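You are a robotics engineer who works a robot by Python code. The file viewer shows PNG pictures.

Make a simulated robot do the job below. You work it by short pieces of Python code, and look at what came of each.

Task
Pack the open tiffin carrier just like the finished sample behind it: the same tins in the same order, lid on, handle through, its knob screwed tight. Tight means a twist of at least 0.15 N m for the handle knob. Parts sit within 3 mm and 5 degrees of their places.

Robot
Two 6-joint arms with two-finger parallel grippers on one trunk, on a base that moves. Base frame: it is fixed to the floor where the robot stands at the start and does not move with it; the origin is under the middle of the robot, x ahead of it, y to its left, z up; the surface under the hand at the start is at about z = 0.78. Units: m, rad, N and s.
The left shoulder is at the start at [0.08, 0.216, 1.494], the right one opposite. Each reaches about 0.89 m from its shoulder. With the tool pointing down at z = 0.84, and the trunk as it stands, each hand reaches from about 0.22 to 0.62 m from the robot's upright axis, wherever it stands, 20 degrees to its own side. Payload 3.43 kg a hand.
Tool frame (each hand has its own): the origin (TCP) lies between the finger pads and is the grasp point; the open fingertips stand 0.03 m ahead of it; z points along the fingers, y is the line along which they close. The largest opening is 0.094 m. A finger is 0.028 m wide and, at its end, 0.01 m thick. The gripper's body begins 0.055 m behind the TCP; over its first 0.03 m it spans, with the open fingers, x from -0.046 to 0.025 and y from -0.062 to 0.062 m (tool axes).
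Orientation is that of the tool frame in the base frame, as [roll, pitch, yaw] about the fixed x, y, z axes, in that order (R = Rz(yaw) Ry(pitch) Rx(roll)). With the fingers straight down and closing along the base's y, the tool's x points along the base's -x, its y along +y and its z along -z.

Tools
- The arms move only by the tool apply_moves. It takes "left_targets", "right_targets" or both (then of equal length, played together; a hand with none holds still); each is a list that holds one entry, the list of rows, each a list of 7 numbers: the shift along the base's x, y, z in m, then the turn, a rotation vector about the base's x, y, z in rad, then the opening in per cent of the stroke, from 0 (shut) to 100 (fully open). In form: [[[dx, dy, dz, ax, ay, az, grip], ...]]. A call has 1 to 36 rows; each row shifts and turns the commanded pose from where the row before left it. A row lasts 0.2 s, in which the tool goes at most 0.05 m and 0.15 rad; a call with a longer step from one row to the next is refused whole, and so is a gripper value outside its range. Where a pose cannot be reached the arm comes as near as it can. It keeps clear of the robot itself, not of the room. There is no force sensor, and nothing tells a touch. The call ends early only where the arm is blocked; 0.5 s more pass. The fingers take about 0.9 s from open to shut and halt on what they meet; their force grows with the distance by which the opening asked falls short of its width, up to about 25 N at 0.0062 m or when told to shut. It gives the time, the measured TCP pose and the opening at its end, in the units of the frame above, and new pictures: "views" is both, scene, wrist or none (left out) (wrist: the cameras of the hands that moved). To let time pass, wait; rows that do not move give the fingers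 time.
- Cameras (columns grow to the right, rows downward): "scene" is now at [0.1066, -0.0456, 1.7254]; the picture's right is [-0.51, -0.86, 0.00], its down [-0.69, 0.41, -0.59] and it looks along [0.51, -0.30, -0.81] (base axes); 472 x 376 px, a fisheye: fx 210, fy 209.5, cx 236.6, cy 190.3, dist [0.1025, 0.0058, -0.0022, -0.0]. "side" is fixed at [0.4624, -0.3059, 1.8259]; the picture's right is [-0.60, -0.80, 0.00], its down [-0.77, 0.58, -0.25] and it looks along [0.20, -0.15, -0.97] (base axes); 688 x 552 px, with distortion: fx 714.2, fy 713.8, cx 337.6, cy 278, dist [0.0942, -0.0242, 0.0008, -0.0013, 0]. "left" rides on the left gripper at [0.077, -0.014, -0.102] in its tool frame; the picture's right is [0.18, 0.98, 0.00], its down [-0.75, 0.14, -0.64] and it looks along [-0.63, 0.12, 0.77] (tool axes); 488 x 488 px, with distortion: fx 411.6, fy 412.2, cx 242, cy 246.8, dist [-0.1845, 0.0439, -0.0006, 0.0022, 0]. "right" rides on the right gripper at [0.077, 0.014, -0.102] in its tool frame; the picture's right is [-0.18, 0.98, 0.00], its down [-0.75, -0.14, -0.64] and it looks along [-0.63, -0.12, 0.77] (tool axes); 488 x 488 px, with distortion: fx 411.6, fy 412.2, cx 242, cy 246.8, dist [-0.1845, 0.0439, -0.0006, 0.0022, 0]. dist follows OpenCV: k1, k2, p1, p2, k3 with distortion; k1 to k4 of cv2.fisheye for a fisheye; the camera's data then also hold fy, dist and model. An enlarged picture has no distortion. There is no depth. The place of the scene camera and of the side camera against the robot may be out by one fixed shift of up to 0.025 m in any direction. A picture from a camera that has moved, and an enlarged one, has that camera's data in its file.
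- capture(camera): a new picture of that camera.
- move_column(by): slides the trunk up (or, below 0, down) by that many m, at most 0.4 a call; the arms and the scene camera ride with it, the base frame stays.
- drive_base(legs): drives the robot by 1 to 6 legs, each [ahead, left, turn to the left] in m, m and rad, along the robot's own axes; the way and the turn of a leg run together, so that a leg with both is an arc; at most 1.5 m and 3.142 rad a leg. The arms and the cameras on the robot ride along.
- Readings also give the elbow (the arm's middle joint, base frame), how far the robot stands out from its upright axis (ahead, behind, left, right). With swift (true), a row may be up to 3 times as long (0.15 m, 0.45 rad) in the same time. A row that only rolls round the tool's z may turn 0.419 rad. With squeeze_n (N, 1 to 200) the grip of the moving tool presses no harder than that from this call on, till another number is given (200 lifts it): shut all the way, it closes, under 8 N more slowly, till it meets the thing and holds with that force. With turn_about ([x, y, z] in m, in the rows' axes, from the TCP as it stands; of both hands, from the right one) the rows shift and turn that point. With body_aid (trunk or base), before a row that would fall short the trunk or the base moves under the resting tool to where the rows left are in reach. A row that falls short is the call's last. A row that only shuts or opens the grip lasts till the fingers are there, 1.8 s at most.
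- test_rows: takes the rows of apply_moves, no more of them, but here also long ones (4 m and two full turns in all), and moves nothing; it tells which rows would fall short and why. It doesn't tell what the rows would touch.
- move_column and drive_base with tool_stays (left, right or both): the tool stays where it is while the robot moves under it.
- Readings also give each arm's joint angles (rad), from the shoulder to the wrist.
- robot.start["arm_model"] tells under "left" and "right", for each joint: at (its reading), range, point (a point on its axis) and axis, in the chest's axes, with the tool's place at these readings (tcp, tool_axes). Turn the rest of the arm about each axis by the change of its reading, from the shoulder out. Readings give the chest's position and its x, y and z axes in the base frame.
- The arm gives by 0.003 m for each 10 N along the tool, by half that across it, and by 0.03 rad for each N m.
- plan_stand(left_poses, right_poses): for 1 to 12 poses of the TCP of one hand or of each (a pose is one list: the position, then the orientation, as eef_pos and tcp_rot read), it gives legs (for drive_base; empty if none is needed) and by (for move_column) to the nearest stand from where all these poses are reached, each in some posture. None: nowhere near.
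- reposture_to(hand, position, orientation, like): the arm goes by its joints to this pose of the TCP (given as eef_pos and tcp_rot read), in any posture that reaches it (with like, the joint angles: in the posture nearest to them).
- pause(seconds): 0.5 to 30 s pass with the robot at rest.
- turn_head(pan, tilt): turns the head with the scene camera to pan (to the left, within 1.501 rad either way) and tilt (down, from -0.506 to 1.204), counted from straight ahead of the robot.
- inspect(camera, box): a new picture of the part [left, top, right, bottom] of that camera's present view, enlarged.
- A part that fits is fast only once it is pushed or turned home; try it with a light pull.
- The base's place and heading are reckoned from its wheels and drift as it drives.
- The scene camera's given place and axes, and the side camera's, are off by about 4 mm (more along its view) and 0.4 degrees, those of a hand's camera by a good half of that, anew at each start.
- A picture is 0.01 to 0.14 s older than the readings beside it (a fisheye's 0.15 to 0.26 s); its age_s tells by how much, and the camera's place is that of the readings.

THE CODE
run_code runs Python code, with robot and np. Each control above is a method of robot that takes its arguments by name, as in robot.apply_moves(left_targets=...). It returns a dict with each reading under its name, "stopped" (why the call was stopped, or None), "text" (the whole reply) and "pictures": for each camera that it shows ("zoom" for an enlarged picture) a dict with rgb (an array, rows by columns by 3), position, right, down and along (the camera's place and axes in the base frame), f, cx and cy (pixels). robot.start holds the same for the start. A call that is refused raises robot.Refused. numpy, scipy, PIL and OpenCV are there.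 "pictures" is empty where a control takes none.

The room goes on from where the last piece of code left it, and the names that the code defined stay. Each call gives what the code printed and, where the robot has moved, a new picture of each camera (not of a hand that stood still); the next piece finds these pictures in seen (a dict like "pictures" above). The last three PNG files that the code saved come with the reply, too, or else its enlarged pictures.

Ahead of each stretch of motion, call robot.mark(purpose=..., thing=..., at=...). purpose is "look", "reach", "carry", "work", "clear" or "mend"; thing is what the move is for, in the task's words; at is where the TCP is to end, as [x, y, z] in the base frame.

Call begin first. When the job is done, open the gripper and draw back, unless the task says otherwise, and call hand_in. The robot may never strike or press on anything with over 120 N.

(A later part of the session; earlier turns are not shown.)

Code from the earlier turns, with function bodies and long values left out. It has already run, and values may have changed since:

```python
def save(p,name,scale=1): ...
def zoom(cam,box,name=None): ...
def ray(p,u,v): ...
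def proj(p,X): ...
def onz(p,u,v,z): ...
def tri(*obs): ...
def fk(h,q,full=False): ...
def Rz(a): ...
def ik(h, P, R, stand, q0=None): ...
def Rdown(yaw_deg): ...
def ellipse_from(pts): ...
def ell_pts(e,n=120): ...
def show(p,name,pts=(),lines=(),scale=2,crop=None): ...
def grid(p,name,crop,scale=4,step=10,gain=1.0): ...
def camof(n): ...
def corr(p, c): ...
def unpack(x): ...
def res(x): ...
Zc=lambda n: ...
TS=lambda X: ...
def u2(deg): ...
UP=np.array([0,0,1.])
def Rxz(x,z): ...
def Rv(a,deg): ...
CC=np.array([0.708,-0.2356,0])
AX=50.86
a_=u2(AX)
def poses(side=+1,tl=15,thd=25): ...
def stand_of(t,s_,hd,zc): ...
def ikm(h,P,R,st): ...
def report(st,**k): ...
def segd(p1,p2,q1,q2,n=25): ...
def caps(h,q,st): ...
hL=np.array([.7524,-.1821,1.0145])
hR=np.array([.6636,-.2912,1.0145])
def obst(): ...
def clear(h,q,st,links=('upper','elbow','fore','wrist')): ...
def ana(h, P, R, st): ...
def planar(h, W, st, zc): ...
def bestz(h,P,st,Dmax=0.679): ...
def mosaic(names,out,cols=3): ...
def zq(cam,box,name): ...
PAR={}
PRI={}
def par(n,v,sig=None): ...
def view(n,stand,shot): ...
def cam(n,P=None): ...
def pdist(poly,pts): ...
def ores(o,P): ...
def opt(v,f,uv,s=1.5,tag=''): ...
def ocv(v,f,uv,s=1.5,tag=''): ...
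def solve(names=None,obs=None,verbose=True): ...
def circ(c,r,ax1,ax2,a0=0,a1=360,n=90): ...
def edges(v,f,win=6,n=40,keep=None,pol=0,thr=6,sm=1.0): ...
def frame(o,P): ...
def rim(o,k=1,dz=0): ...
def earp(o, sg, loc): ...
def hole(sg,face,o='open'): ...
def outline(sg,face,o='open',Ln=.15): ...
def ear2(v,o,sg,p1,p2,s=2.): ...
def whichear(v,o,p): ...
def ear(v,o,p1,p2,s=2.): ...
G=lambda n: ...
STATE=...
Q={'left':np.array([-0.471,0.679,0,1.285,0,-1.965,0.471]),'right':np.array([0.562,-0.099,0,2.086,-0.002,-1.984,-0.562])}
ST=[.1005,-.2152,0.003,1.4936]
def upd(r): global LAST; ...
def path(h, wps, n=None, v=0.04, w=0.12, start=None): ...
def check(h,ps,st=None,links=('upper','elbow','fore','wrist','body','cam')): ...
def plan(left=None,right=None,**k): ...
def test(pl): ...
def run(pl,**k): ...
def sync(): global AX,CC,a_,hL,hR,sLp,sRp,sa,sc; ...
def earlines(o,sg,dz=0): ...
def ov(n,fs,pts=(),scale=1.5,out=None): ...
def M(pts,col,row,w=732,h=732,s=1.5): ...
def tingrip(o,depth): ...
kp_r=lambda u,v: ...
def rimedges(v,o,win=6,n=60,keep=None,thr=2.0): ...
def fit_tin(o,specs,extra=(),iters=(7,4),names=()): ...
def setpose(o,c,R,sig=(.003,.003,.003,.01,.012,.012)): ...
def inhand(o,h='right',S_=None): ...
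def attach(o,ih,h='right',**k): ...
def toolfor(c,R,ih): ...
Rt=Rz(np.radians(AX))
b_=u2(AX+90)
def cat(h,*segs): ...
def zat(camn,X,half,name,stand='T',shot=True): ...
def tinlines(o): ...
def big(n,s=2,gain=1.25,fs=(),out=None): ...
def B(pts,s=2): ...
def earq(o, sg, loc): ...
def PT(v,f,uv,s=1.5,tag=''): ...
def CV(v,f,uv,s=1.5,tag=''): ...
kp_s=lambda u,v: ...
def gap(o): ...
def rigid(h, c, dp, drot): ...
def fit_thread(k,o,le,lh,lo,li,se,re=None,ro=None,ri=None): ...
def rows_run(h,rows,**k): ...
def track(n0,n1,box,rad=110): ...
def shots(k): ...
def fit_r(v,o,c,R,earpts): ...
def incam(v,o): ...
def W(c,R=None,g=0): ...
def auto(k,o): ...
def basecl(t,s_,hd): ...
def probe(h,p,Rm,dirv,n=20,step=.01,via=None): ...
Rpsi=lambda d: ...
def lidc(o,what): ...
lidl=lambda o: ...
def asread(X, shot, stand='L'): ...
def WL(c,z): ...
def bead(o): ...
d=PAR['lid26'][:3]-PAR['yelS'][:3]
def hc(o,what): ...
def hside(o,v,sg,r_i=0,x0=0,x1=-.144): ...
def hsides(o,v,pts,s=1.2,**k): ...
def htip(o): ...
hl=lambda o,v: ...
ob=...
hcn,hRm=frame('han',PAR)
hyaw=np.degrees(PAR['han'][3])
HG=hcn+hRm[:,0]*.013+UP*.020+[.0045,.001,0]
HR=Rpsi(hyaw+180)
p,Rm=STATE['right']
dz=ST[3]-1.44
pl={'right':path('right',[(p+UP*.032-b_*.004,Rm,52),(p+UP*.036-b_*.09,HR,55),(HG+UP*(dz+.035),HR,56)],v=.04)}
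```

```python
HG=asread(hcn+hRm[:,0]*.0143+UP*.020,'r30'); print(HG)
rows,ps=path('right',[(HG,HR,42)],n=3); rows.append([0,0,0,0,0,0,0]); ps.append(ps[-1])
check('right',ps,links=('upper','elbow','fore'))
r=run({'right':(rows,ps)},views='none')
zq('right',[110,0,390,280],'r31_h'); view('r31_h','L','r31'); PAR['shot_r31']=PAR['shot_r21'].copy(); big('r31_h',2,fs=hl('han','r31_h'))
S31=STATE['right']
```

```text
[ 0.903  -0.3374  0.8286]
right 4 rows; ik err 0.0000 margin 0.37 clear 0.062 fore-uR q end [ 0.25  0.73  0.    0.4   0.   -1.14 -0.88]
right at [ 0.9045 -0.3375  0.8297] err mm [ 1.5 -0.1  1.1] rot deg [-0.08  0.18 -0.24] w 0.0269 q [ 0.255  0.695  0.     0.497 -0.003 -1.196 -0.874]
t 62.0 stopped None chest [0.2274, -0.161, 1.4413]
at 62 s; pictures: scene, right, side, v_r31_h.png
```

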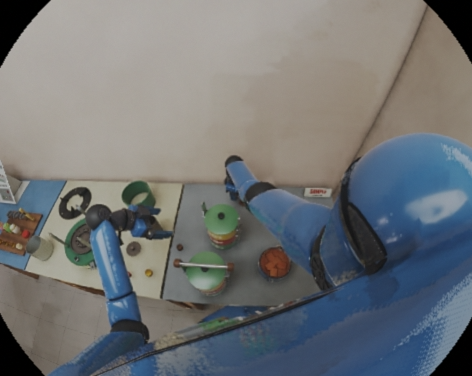

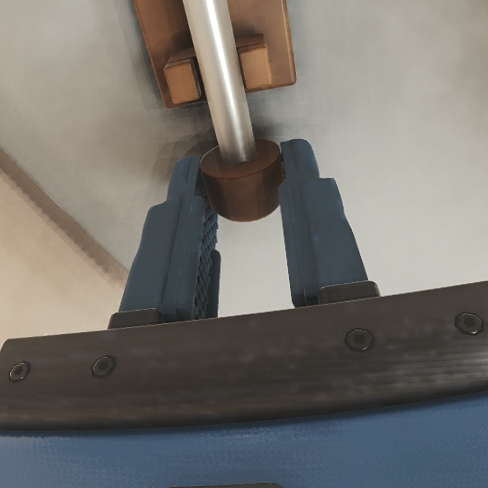

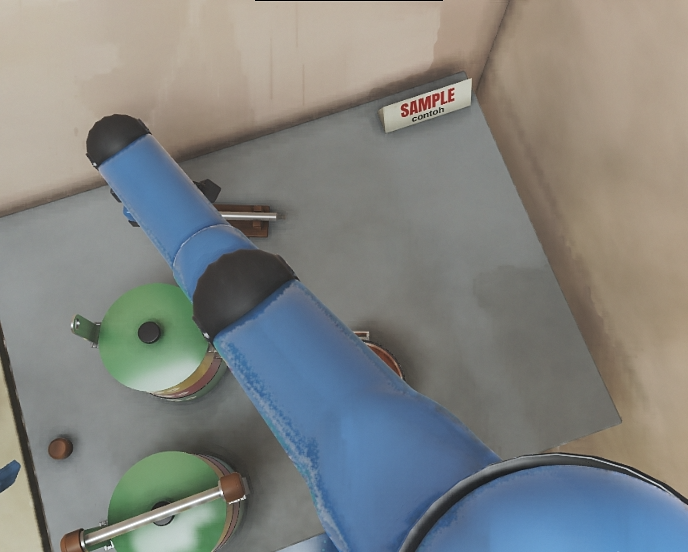

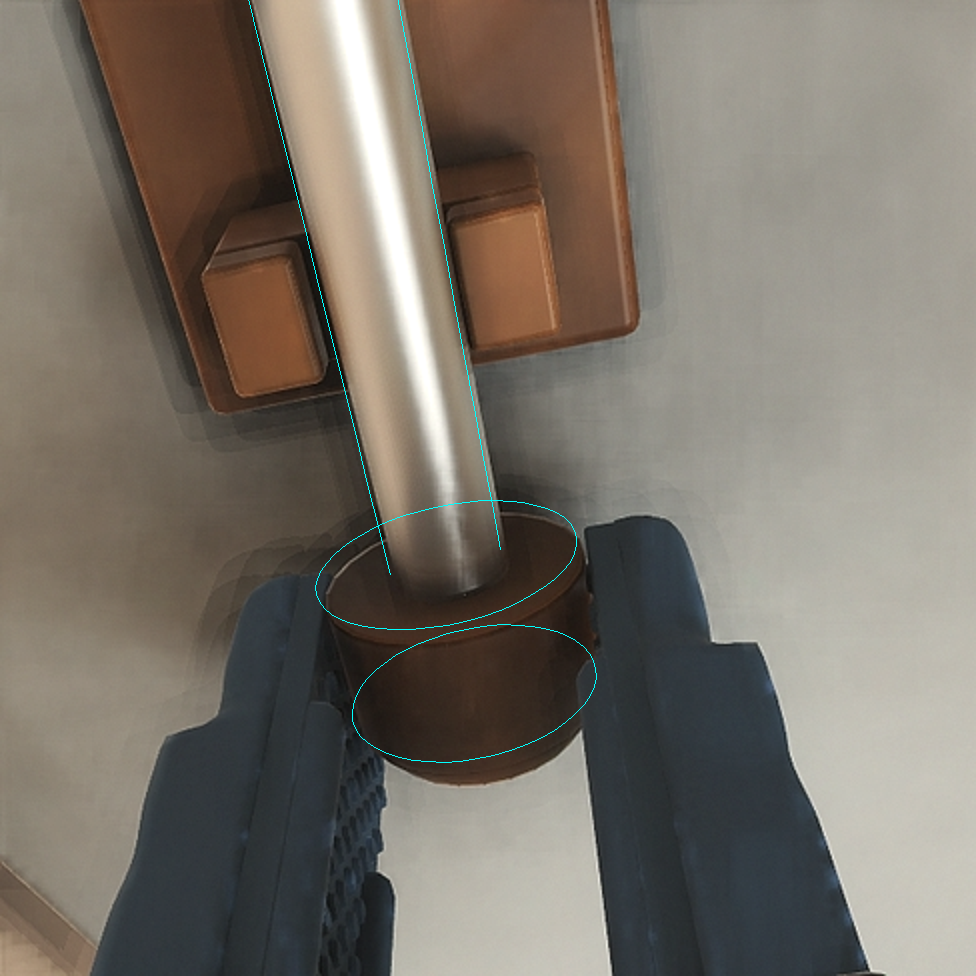

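```python
setpose('han31',hcn+hRm[:,0]*.0003,hRm); ihh=inhand('han31'); print(ihh[0])
robot.mark(purpose='carry',thing='handle',at=[0.775,-0.168,1.031])
r=upd(robot.move_column(by=0.042)); print(STATE['right'],ST)
zq('right',[110,0,390,280],'r32_h'); view('r32_h','L','r32'); PAR['shot_r32']=PAR['shot_r21'].copy()
print(track('r31_h','r32_h',(160,270,295,395),20))
attach('han32',ihh); zat('side',htip('han32')(PAR),30,'s32_tip'); big('s32_tip',1.3,fs=hl('han32','s32_tip')); big('r32_h',1.5,fs=hl('han32','r32_h'))
```

```text
[0.0187 0.0043 0.0206]
(array([ 0.904 , -0.3369,  0.871 ]), array([[-0.6274, -0.7787, -0.0031],
       [-0.7787,  0.6274, -0.0013],
       [ 0.003 ,  0.0016, -1.    ]])) [0.2288, -0.1601, 0.269, 1.4821]
(array([-0.1033,  0.0561], dtype=float32), 0.9129787087440491)
at 63 s; pictures: scene, right, left, side, v_s32_tip.png, v_r32_h.png
```

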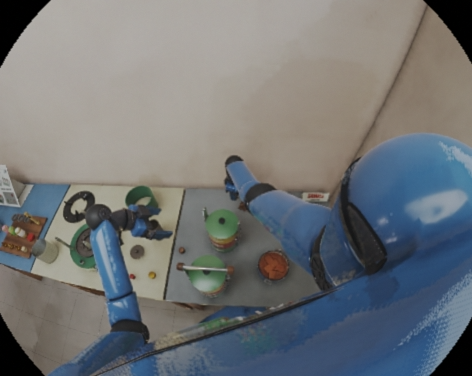

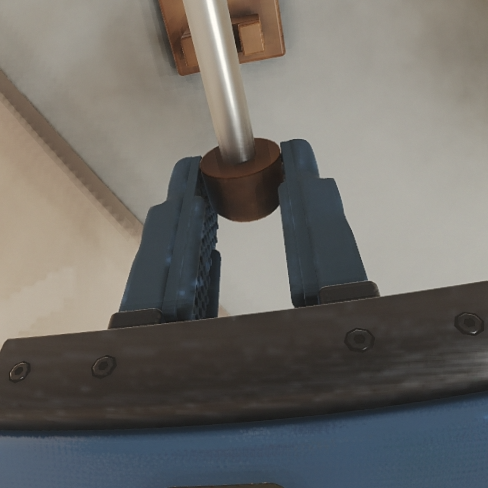

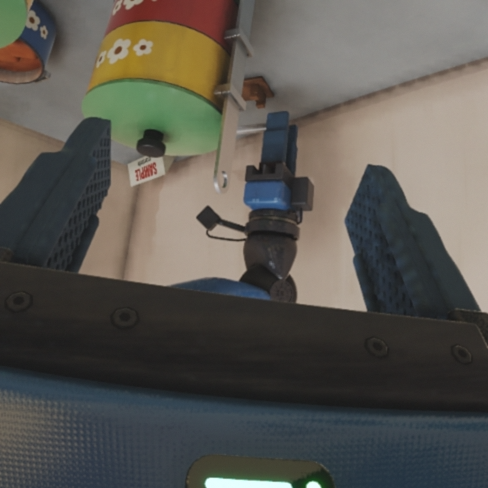

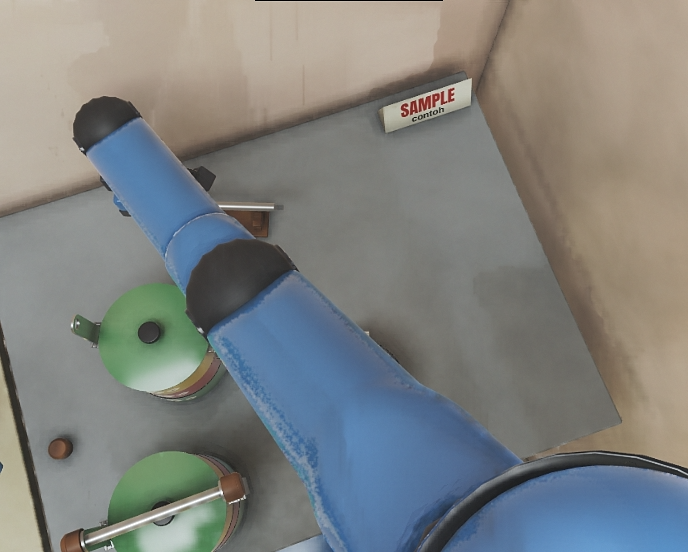

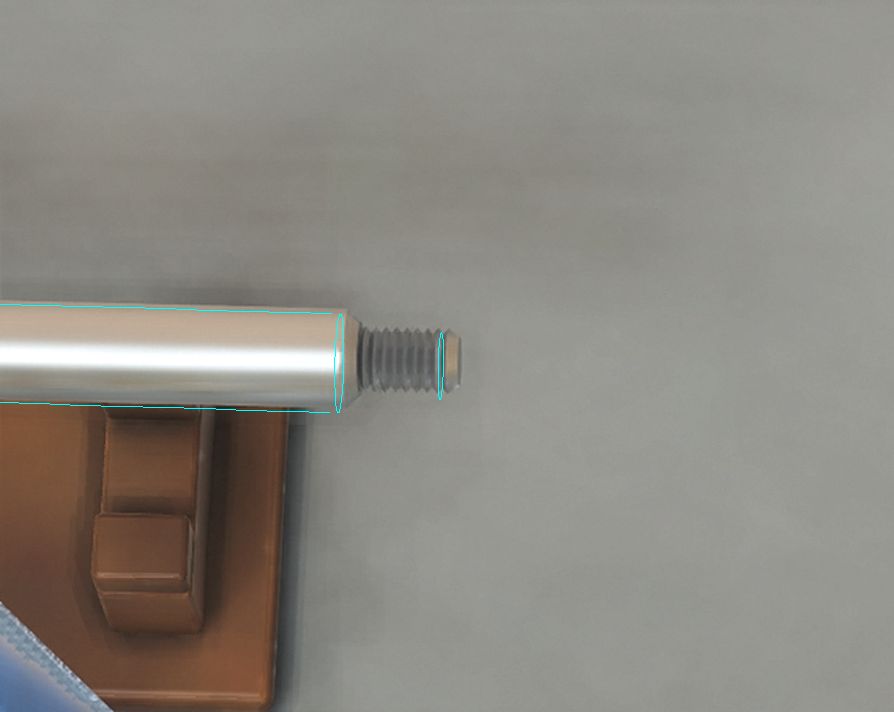

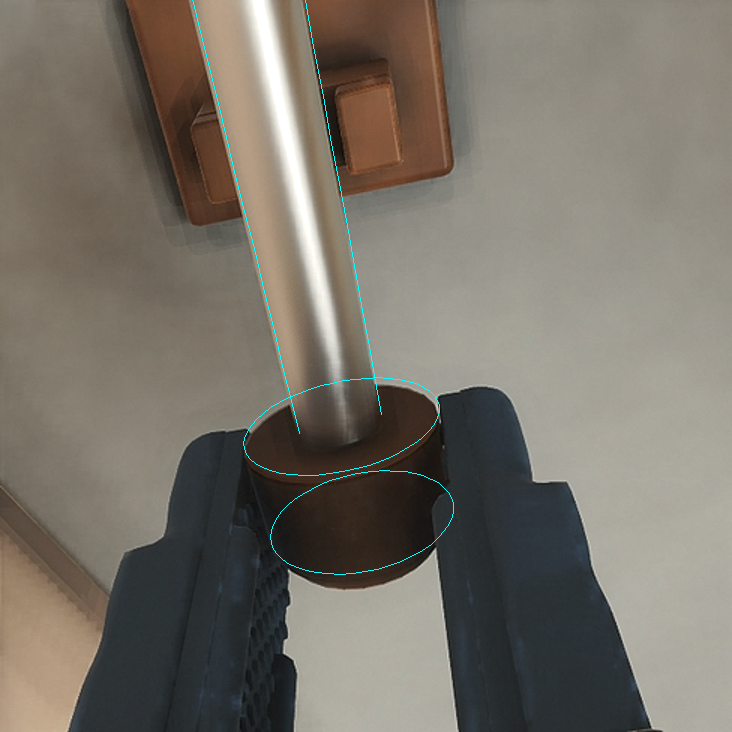

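```python
HZ=PAR['up'][0]; LT=PAR['hand'][2]
def WH(a,b,z,g=0):
    tip=CC+a_*a+b_*b+UP*z; p,Rm=toolfor(tip+a_*LT,Rt,ihh); return (p,Rm,g)
pL,RL=STATE['left']; camL=pL+RL@[.077,-.014,-.102]; D=Rz(np.radians(-6))
newL=(camL+D@(pL-camL)+u2(105)*.012,D@RL,None)
pl=plan(right=[WH(-.05,-.15,.935),WH(.062,-.065,1.0),WH(.088,-.015,HZ),WH(.084,0,HZ)],left=[newL],v=.035)
test(pl)
for p,Rm in pl['right'][1]:
    c=p+Rm@ihh[0]; t=c-(Rm@ihh[1])[:,0]*LT-CC; print('tip a %.3f b %.3f z %.3f  r %.3f'%(t@a_,t@b_,t[2],np.hypot(*t[:2])))
# whole insertion, tested from here
pl2={'right':cat('right',([WH(-.05,-.15,.935),WH(.062,-.065,1.0),WH(.088,-.015,HZ),WH(.084,0,HZ)],dict(v=.035)),([WH(.0738-LT,0,HZ)],dict(n=8)))}
pl2['left']=(pl['left'][0]+[[0,0,0,0,0,0,100.]]*8,pl['left'][1]+[pl['left'][1][-1]]*8)
test(pl2)
```

```text
left 12 rows; ik err 0.0000 margin 0.15 clear 0.131 body-sh q end [-0.16  0.23  0.    1.81  0.71 -1.86 -1.18]
right 12 rows; ik err 0.0000 margin 0.38 clear 0.087 body-uL q end [-0.27  0.81  0.    0.8  -0.   -1.62 -0.35]
every row is in reach
tip a -0.125 b -0.201 z 0.861  r 0.237
tip a -0.107 b -0.189 z 0.881  r 0.218
tip a -0.085 b -0.175 z 0.904  r 0.195
tip a -0.063 b -0.160 z 0.924  r 0.171
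tip a -0.040 b -0.143 z 0.942  r 0.148
tip a -0.016 b -0.125 z 0.959  r 0.126
tip a 0.009 b -0.107 z 0.975  r 0.107
tip a 0.034 b -0.087 z 0.988  r 0.094
tip a 0.059 b -0.068 z 0.999  r 0.090
tip a 0.080 b -0.041 z 1.007  r 0.090
tip a 0.088 b -0.015 z 1.011  r 0.089
tip a 0.084 b 0.000 z 1.011  r 0.084
right 20 rows; ik err 0.0000 margin 0.03 clear 0.051 body-uL q end [-0.14  0.31  0.    1.66 -0.   -1.98 -0.47]
left 20 rows; ik err 0.0000 margin 0.15 clear 0.131 body-sh q end [-0.16  0.23  0.    1.81  0.71 -1.86 -1.18]
every row is in reach
at 63 s; pictures: scene, side
```

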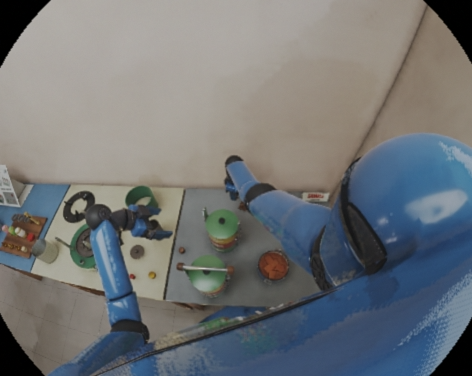

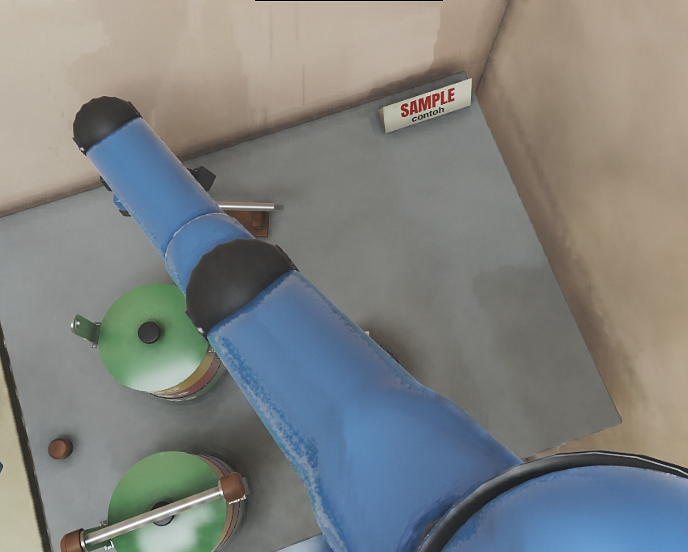

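```python
r=run(pl,views='none')
attach('han33',ihh)
def hshots(k,o,X=None):
    X=htip(o)(PAR) if X is None else X
    zat('left',X,45,'l%d_t'%k,stand='L'); zat('side',X,28,'s%d_t'%k); zat('scene',X,16,'h%d_t'%k,stand='L')
hshots(33,'han33')
for n in('l33_t','s33_t','h33_t'): big(n,2)
```

```text
left at [ 0.6928 -0.0116  1.089 ] err mm [-1.   0.2  0.2] rot deg [-0.04  0.18  0.06] w 0.0939 q [-0.166  0.239  0.     1.805  0.709 -1.864 -1.182]
right at [ 0.8847 -0.0407  1.0314] err mm [ 0.6 -2.3 -0. ] rot deg [0.23 0.06 0.05] w 0.0269 q [-0.257  0.813  0.     0.803  0.002 -1.623 -0.353]
t 66.1 stopped None chest [0.2283, -0.1604, 1.4822]
at 66 s; pictures: scene, right, left, side, v_l33_t.png, v_s33_t.png, v_h33_t.png
```

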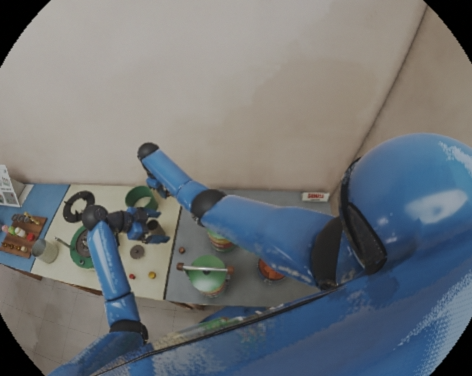

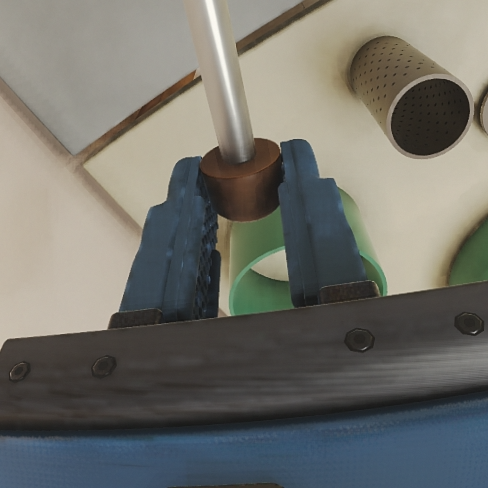

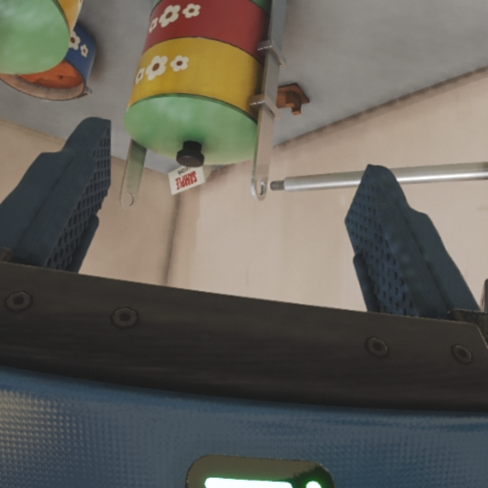

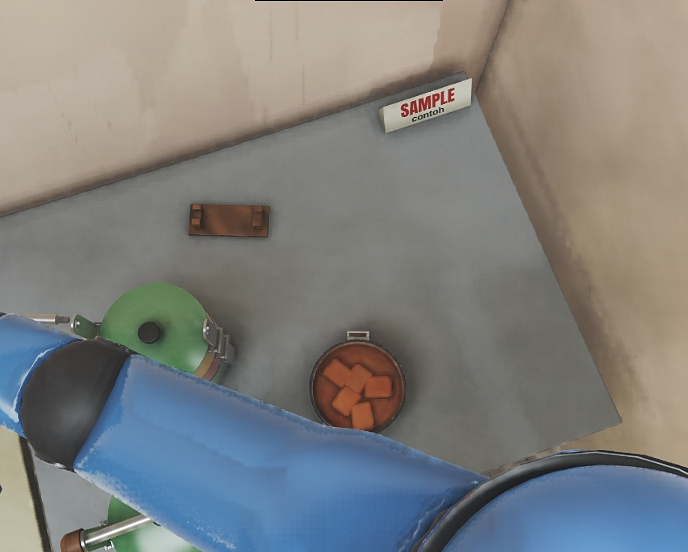

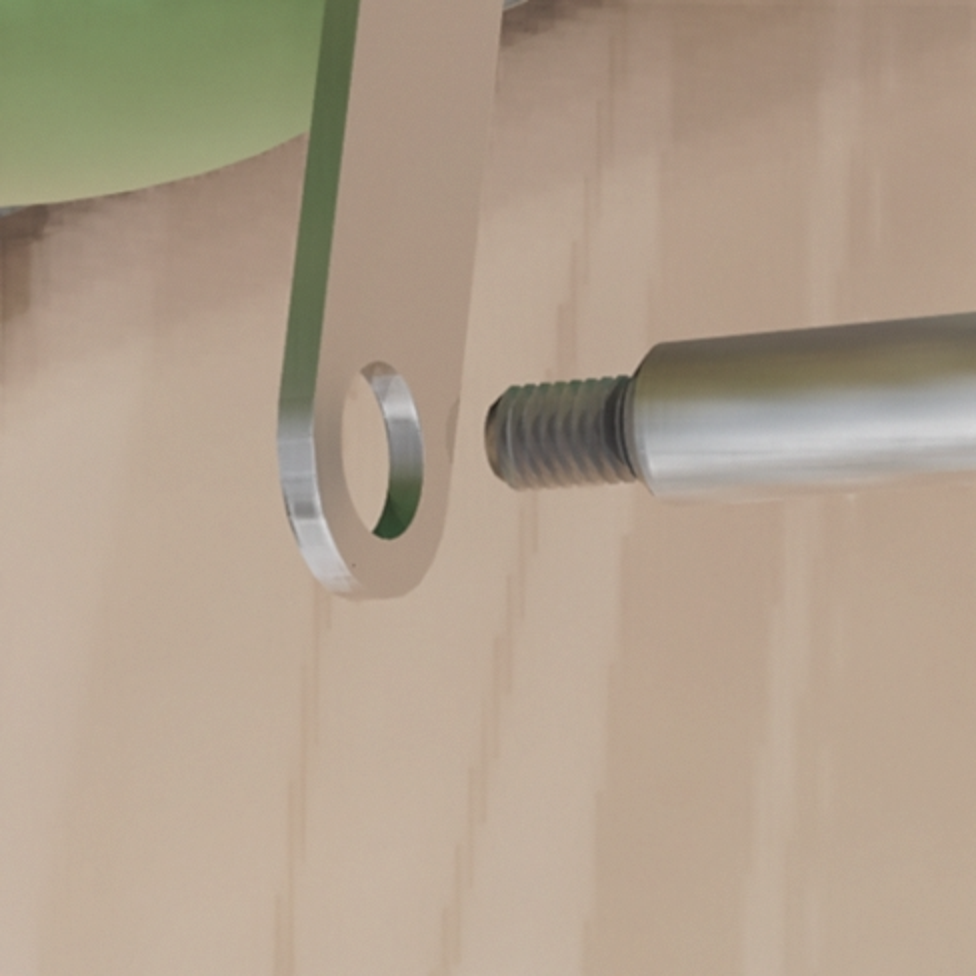

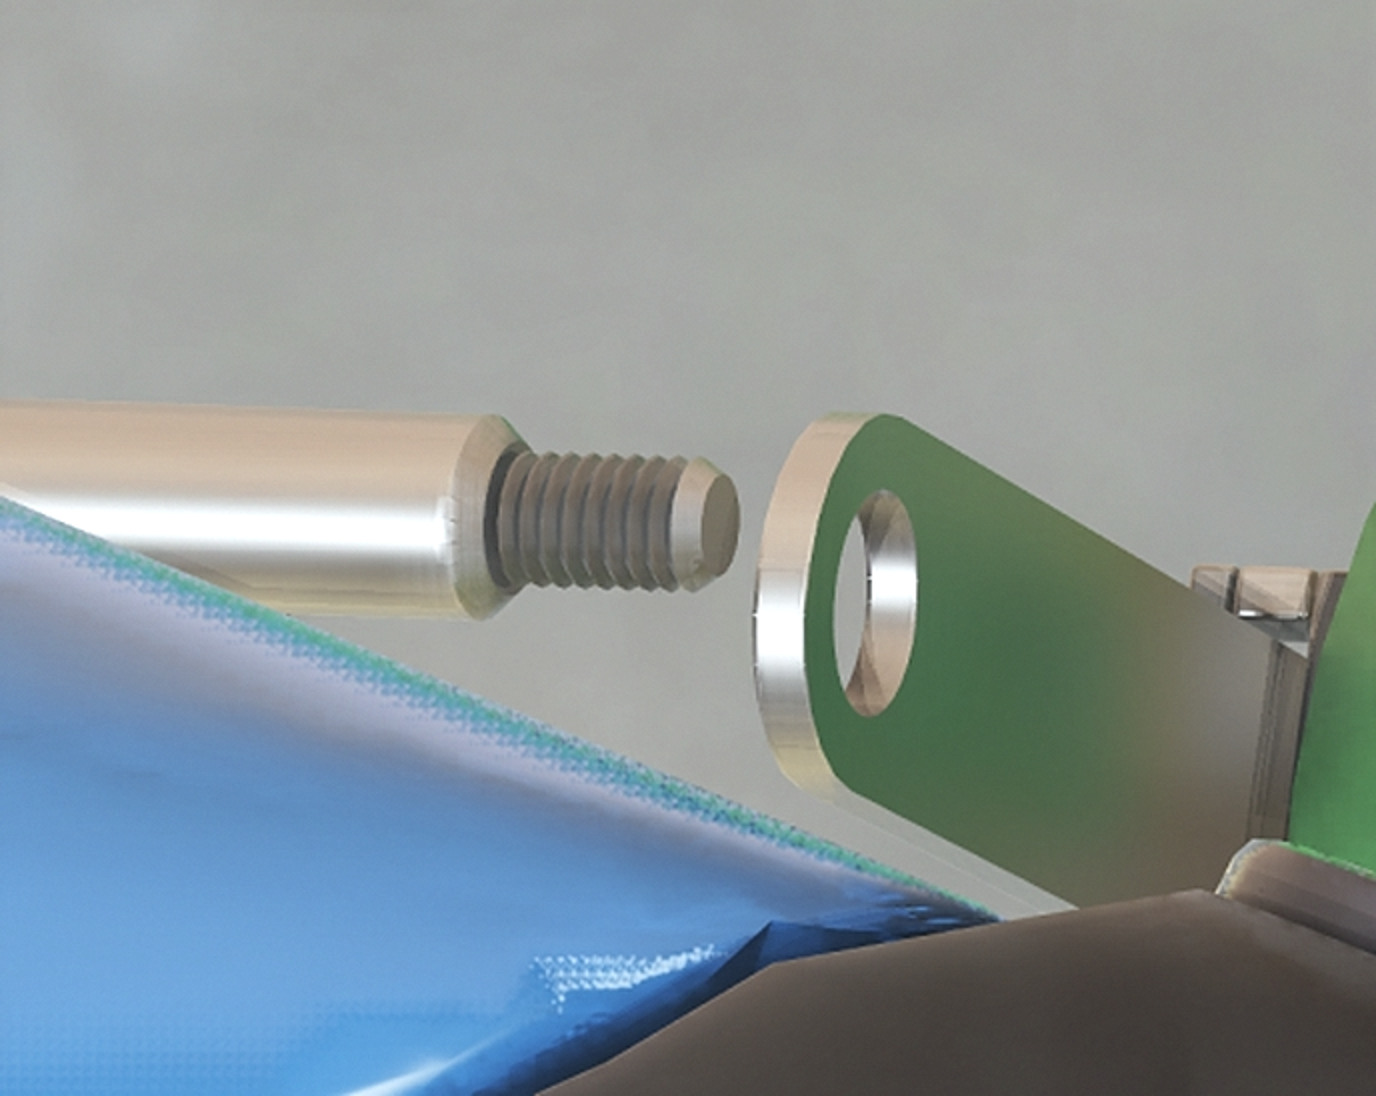

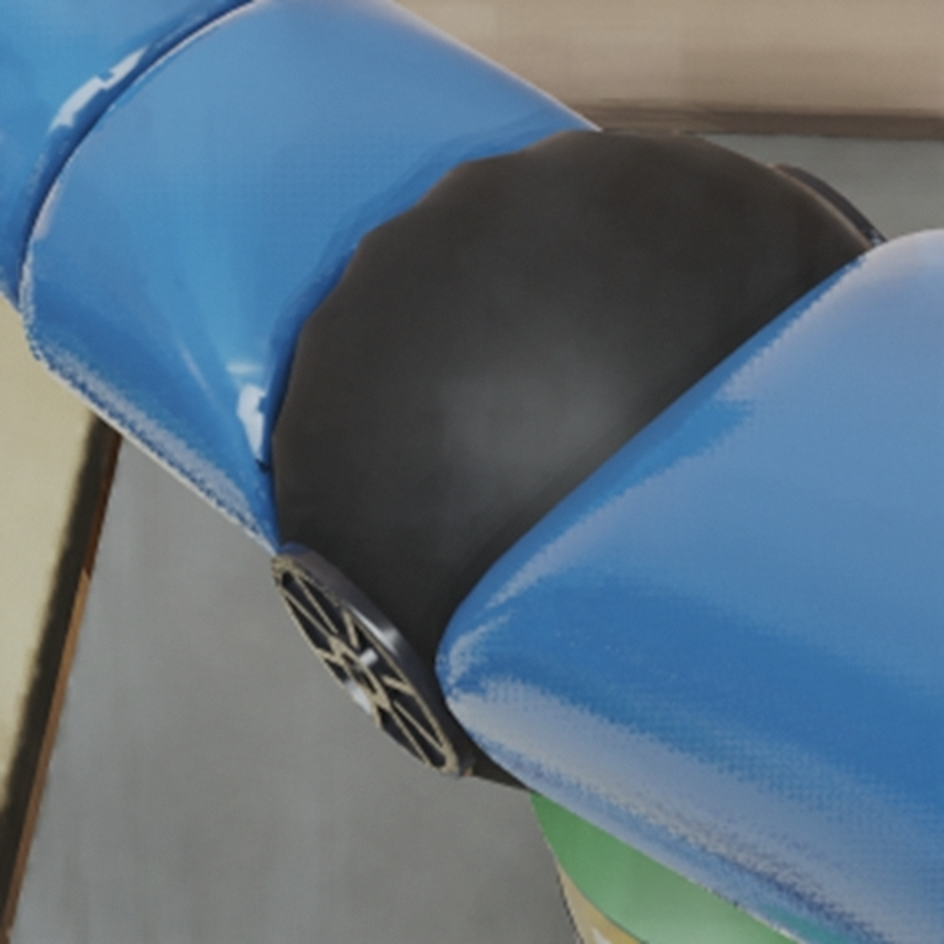

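```python
zat('left',hR,40,'l33_R',stand='L'); zat('side',hR,28,'s33_R'); zq('left',[270,120,488,240],'l33_rod'); view('l33_rod','L','l33')
for n in('l33_R','s33_R','l33_rod'): big(n,2)
```

```text
at 66 s; pictures: v_l33_R.png, v_s33_R.png, v_l33_rod.png
```

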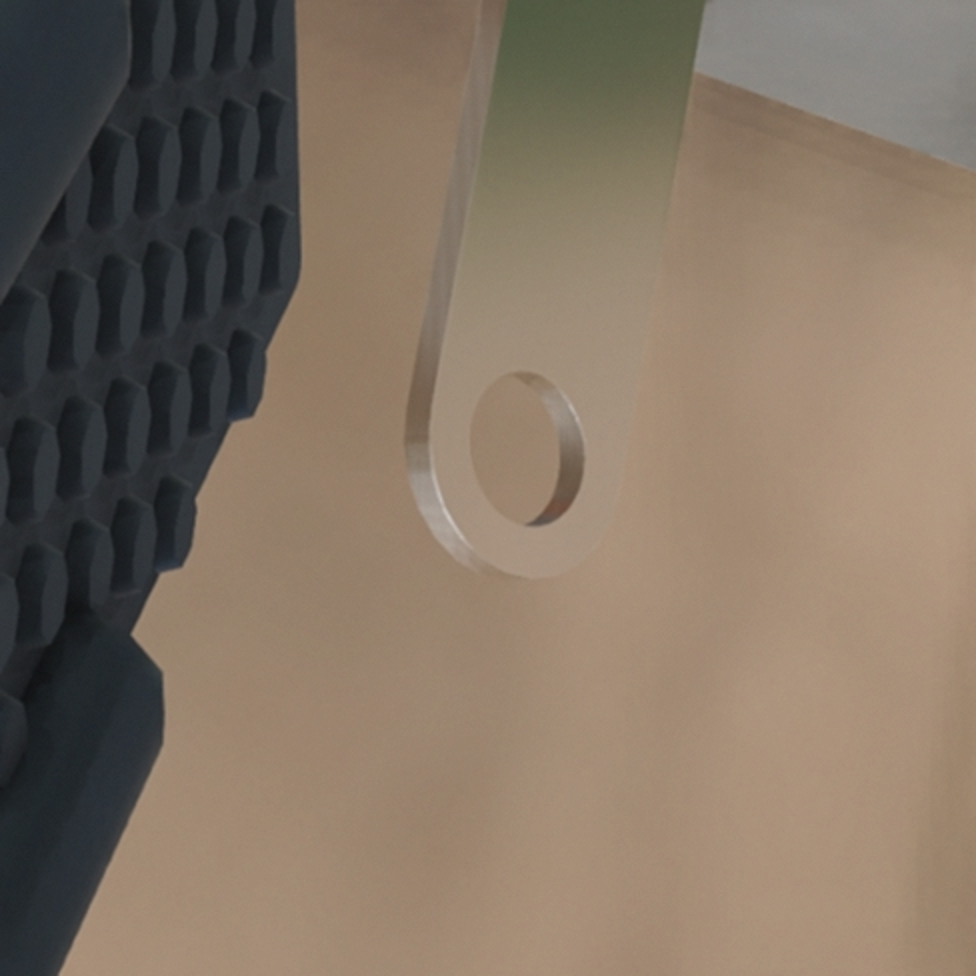

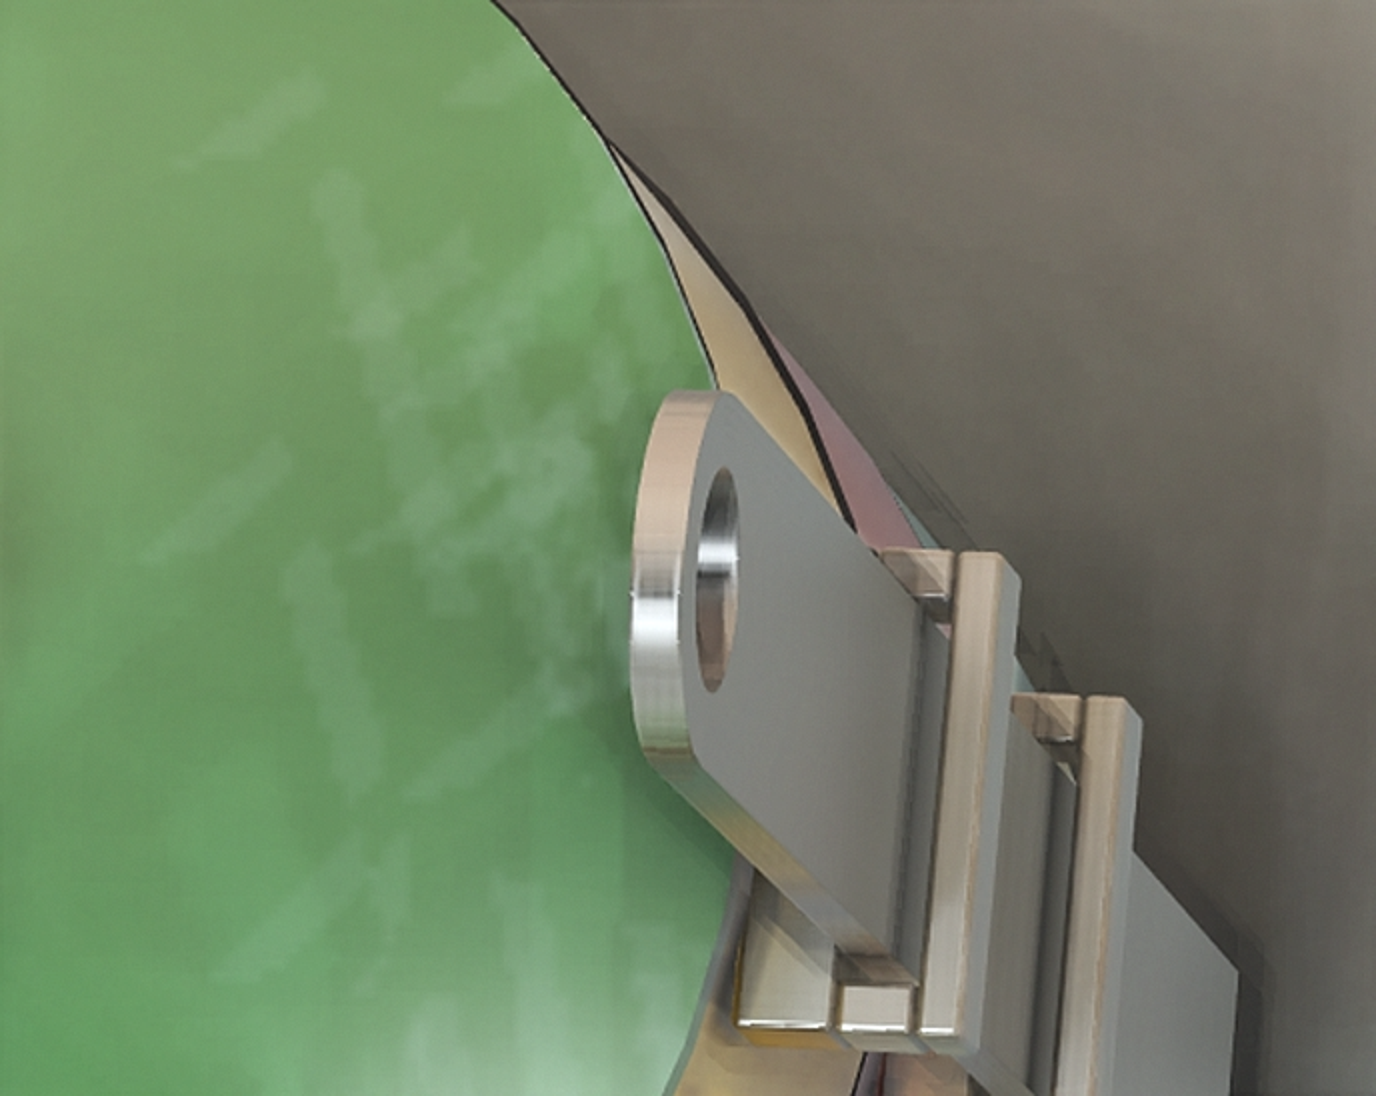

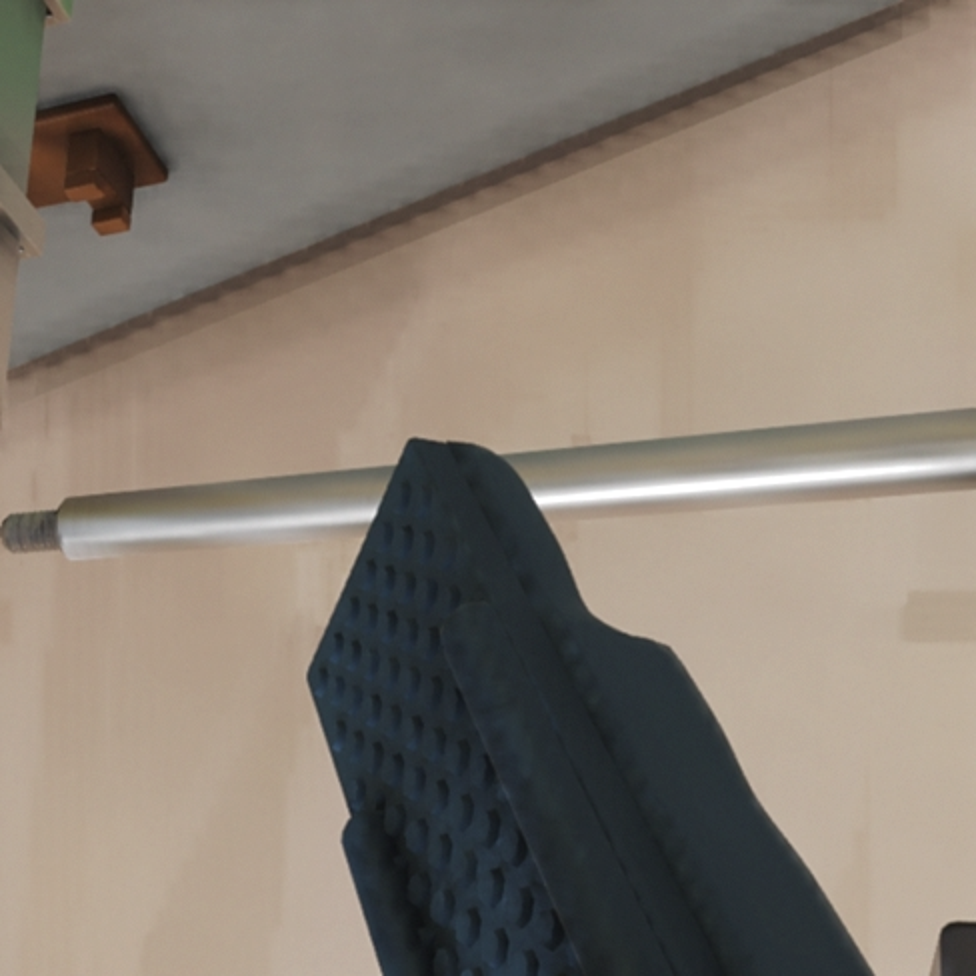

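```python
o='han33'; par('shot_l33',np.zeros(6),[.0015]*3+[.003]*3); PRI[o]=(PAR[o].copy(),np.array([.005]*3+[.006,.01,.01]))
par('open',PAR['open'],[.0005,.0005,.003]); par('up',PAR['up'],[.001,.0003,.0003,.0002])
LHOLE=[(378,361),(423,455),(388,540),(342,440),(408,388),(413,515)]; RHOLE=[(523,371),(584,452),(532,526),(470,445),(567,395),(570,503)]
carr=lambda k,dl=(0,0),dr=(0,0):[CV('l%d_t'%k,hole(1,1),B(np.array(LHOLE)+dl),.8,'hL'),CV('l%d_R'%k,hole(-1,-1),B(np.array(RHOLE)+dr),.8,'hR')]
SCAR=[CV('s33_t',hole(1,-1),B([(884,489),(917,580),(868,716),(834,625),(848,525),(905,670)]),1.2,'hL'),CV('s33_t',outline(1,-1),B([(885,414),(1100,535),(805,620),(860,790),(1070,903)]),1.5),
 CV('s33_R',hole(-1,1),B([(724,467),(740,560),(712,692),(696,600)]),1.2,'hR'),CV('s33_R',outline(-1,1),B([(722,391),(680,600),(700,765),(820,490),(850,915)]),1.5)]
ob=carr(33)+SCAR+[CV('l33_t',outline(1,1),B([(360,5),(314,420),(502,5),(452,470),(390,599)]),1.2),CV('l33_R',outline(-1,-1),B([(507,5),(430,430),(535,578),(706,5),(628,460)]),1.2),
hsides(o,'l33_t',B([(665,343),(820,327),(970,312)]),1.),hsides(o,'l33_t',B([(665,499),(970,487)]),2.),CV('l33_t',hc(o,'sh'),B([(659,343),(636,420),(660,497)]),2),CV('l33_t',hc(o,'tipc'),B([(512,386),(496,435),(513,488)]),2),
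hsides(o,'l33_rod',B([(75,496),(380,467),(560,449),(970,408)]),1.),hsides(o,'l33_rod',B([(75,560),(560,519),(970,490)]),2.),
hsides(o,'s33_t',B([(10,399),(250,406),(490,414)]),1.2),hsides(o,'s33_t',B([(330,617),(470,621)]),1.2),CV('s33_t',hc(o,'sh'),B([(495,414),(454,520),(480,621)]),1.5),CV('s33_t',hc(o,'tipc'),B([(700,457),(671,530),(690,592)]),1.5)]
solve([o,'open','up','shot_l33'],ob); sync(); b_=u2(AX+90); Rt=Rz(np.radians(AX)); HZ=PAR['up'][0]
def rodoff(o):
    c,R=frame(o,PAR); x=R[:,0]; t=htip(o)(PAR); out=[]
    for n,h in(('left',hL),('right',hR)):
        X=c+x*((h-c)@a_)/(x@a_); d=X-h; out.append(d); print(n,'hole: rod off b %.2f z %.2f mm; tip past its middle by %.1f'%(d@b_*1e3,d[2]*1e3,-(t-h)@a_*1e3))
    print('yaw err %.2f, tip-down pitch %.2f'%(np.degrees(np.arctan2(x@b_,x@a_)),np.degrees(np.arcsin(x[2])))); return out
g=rodoff(o)
```

```text
cost 24.7 n 90
  han33 [ 0.8701 -0.0552  1.0083  0.8863  0.0003  0.004 ] +- [0.0005 0.0004 0.0009 0.0039 0.0069 0.0082]
  open [ 0.7152 -0.2377  0.8834] +- [0.0002 0.0001 0.0007]
  up [1.0105 0.0725 0.0065 0.0109] +- [0.0008 0.0001 0.     0.0001]
  shot_l33 [ 0.0002 -0.0007  0.0011 -0.002   0.0009  0.0026] +- [0.0009 0.0006 0.001  0.0019 0.0019 0.0021]
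l33_t:hL 0.3 | l33_R:hR 0.5 | s33_t:hL 0.4 | s33_t: 1.0 | s33_R:hR 0.3 | s33_R: 0.7 | l33_t: 0.3 | l33_R: 0.6 | l33_t:side 1.2 | l33_t:side 6.1 | l33_t: 3.0 | l33_t: 3.0 | l33_rod:side 0.2 | l33_rod:side 0.8 | s33_t:side 2.2 | s33_t:side 0.8 | s33_t: 1.2 | s33_t: 2.0
left hole: rod off b -4.36 z -1.91 mm; tip past its middle by -8.7
right hole: rod off b -4.80 z -1.58 mm; tip past its middle by -153.7
yaw err 0.17, tip-down pitch -0.13
at 66 s; pictures: none, as the robot has not moved
```

```python
ihh=inhand('han33'); t=htip('han33')(PAR)
p,Rm=rigid('right',t,b_*.0044+UP*.0018-a_*.0045,np.radians([0,0,-.15]))
r=run({'right':path('right',[(p,Rm,0)],n=2)},views='none')
def hshots(k,X=None):
    X=hL+a_*.009 if X is None else X
    zat('left',X,45,'l%d_t'%k,stand='L'); zat('side',X,28,'s%d_t'%k); zat('left',hR,40,'l%d_R'%k,stand='L')
attach('han34',ihh); hshots(34)
for n in('l34_t','s34_t'): big(n,2)
```

```text
right at [ 0.8778 -0.0395  1.0335] err mm [-1.   2.2  0.3] rot deg [-0.2  -0.06  0.27] w 0.0269 q [-0.264  0.785  0.     0.86  -0.002 -1.656 -0.347]
t 66.8 stopped None chest [0.2269, -0.1601, 1.4822]
at 67 s; pictures: scene, right, side, v_l34_t.png, v_s34_t.png
```

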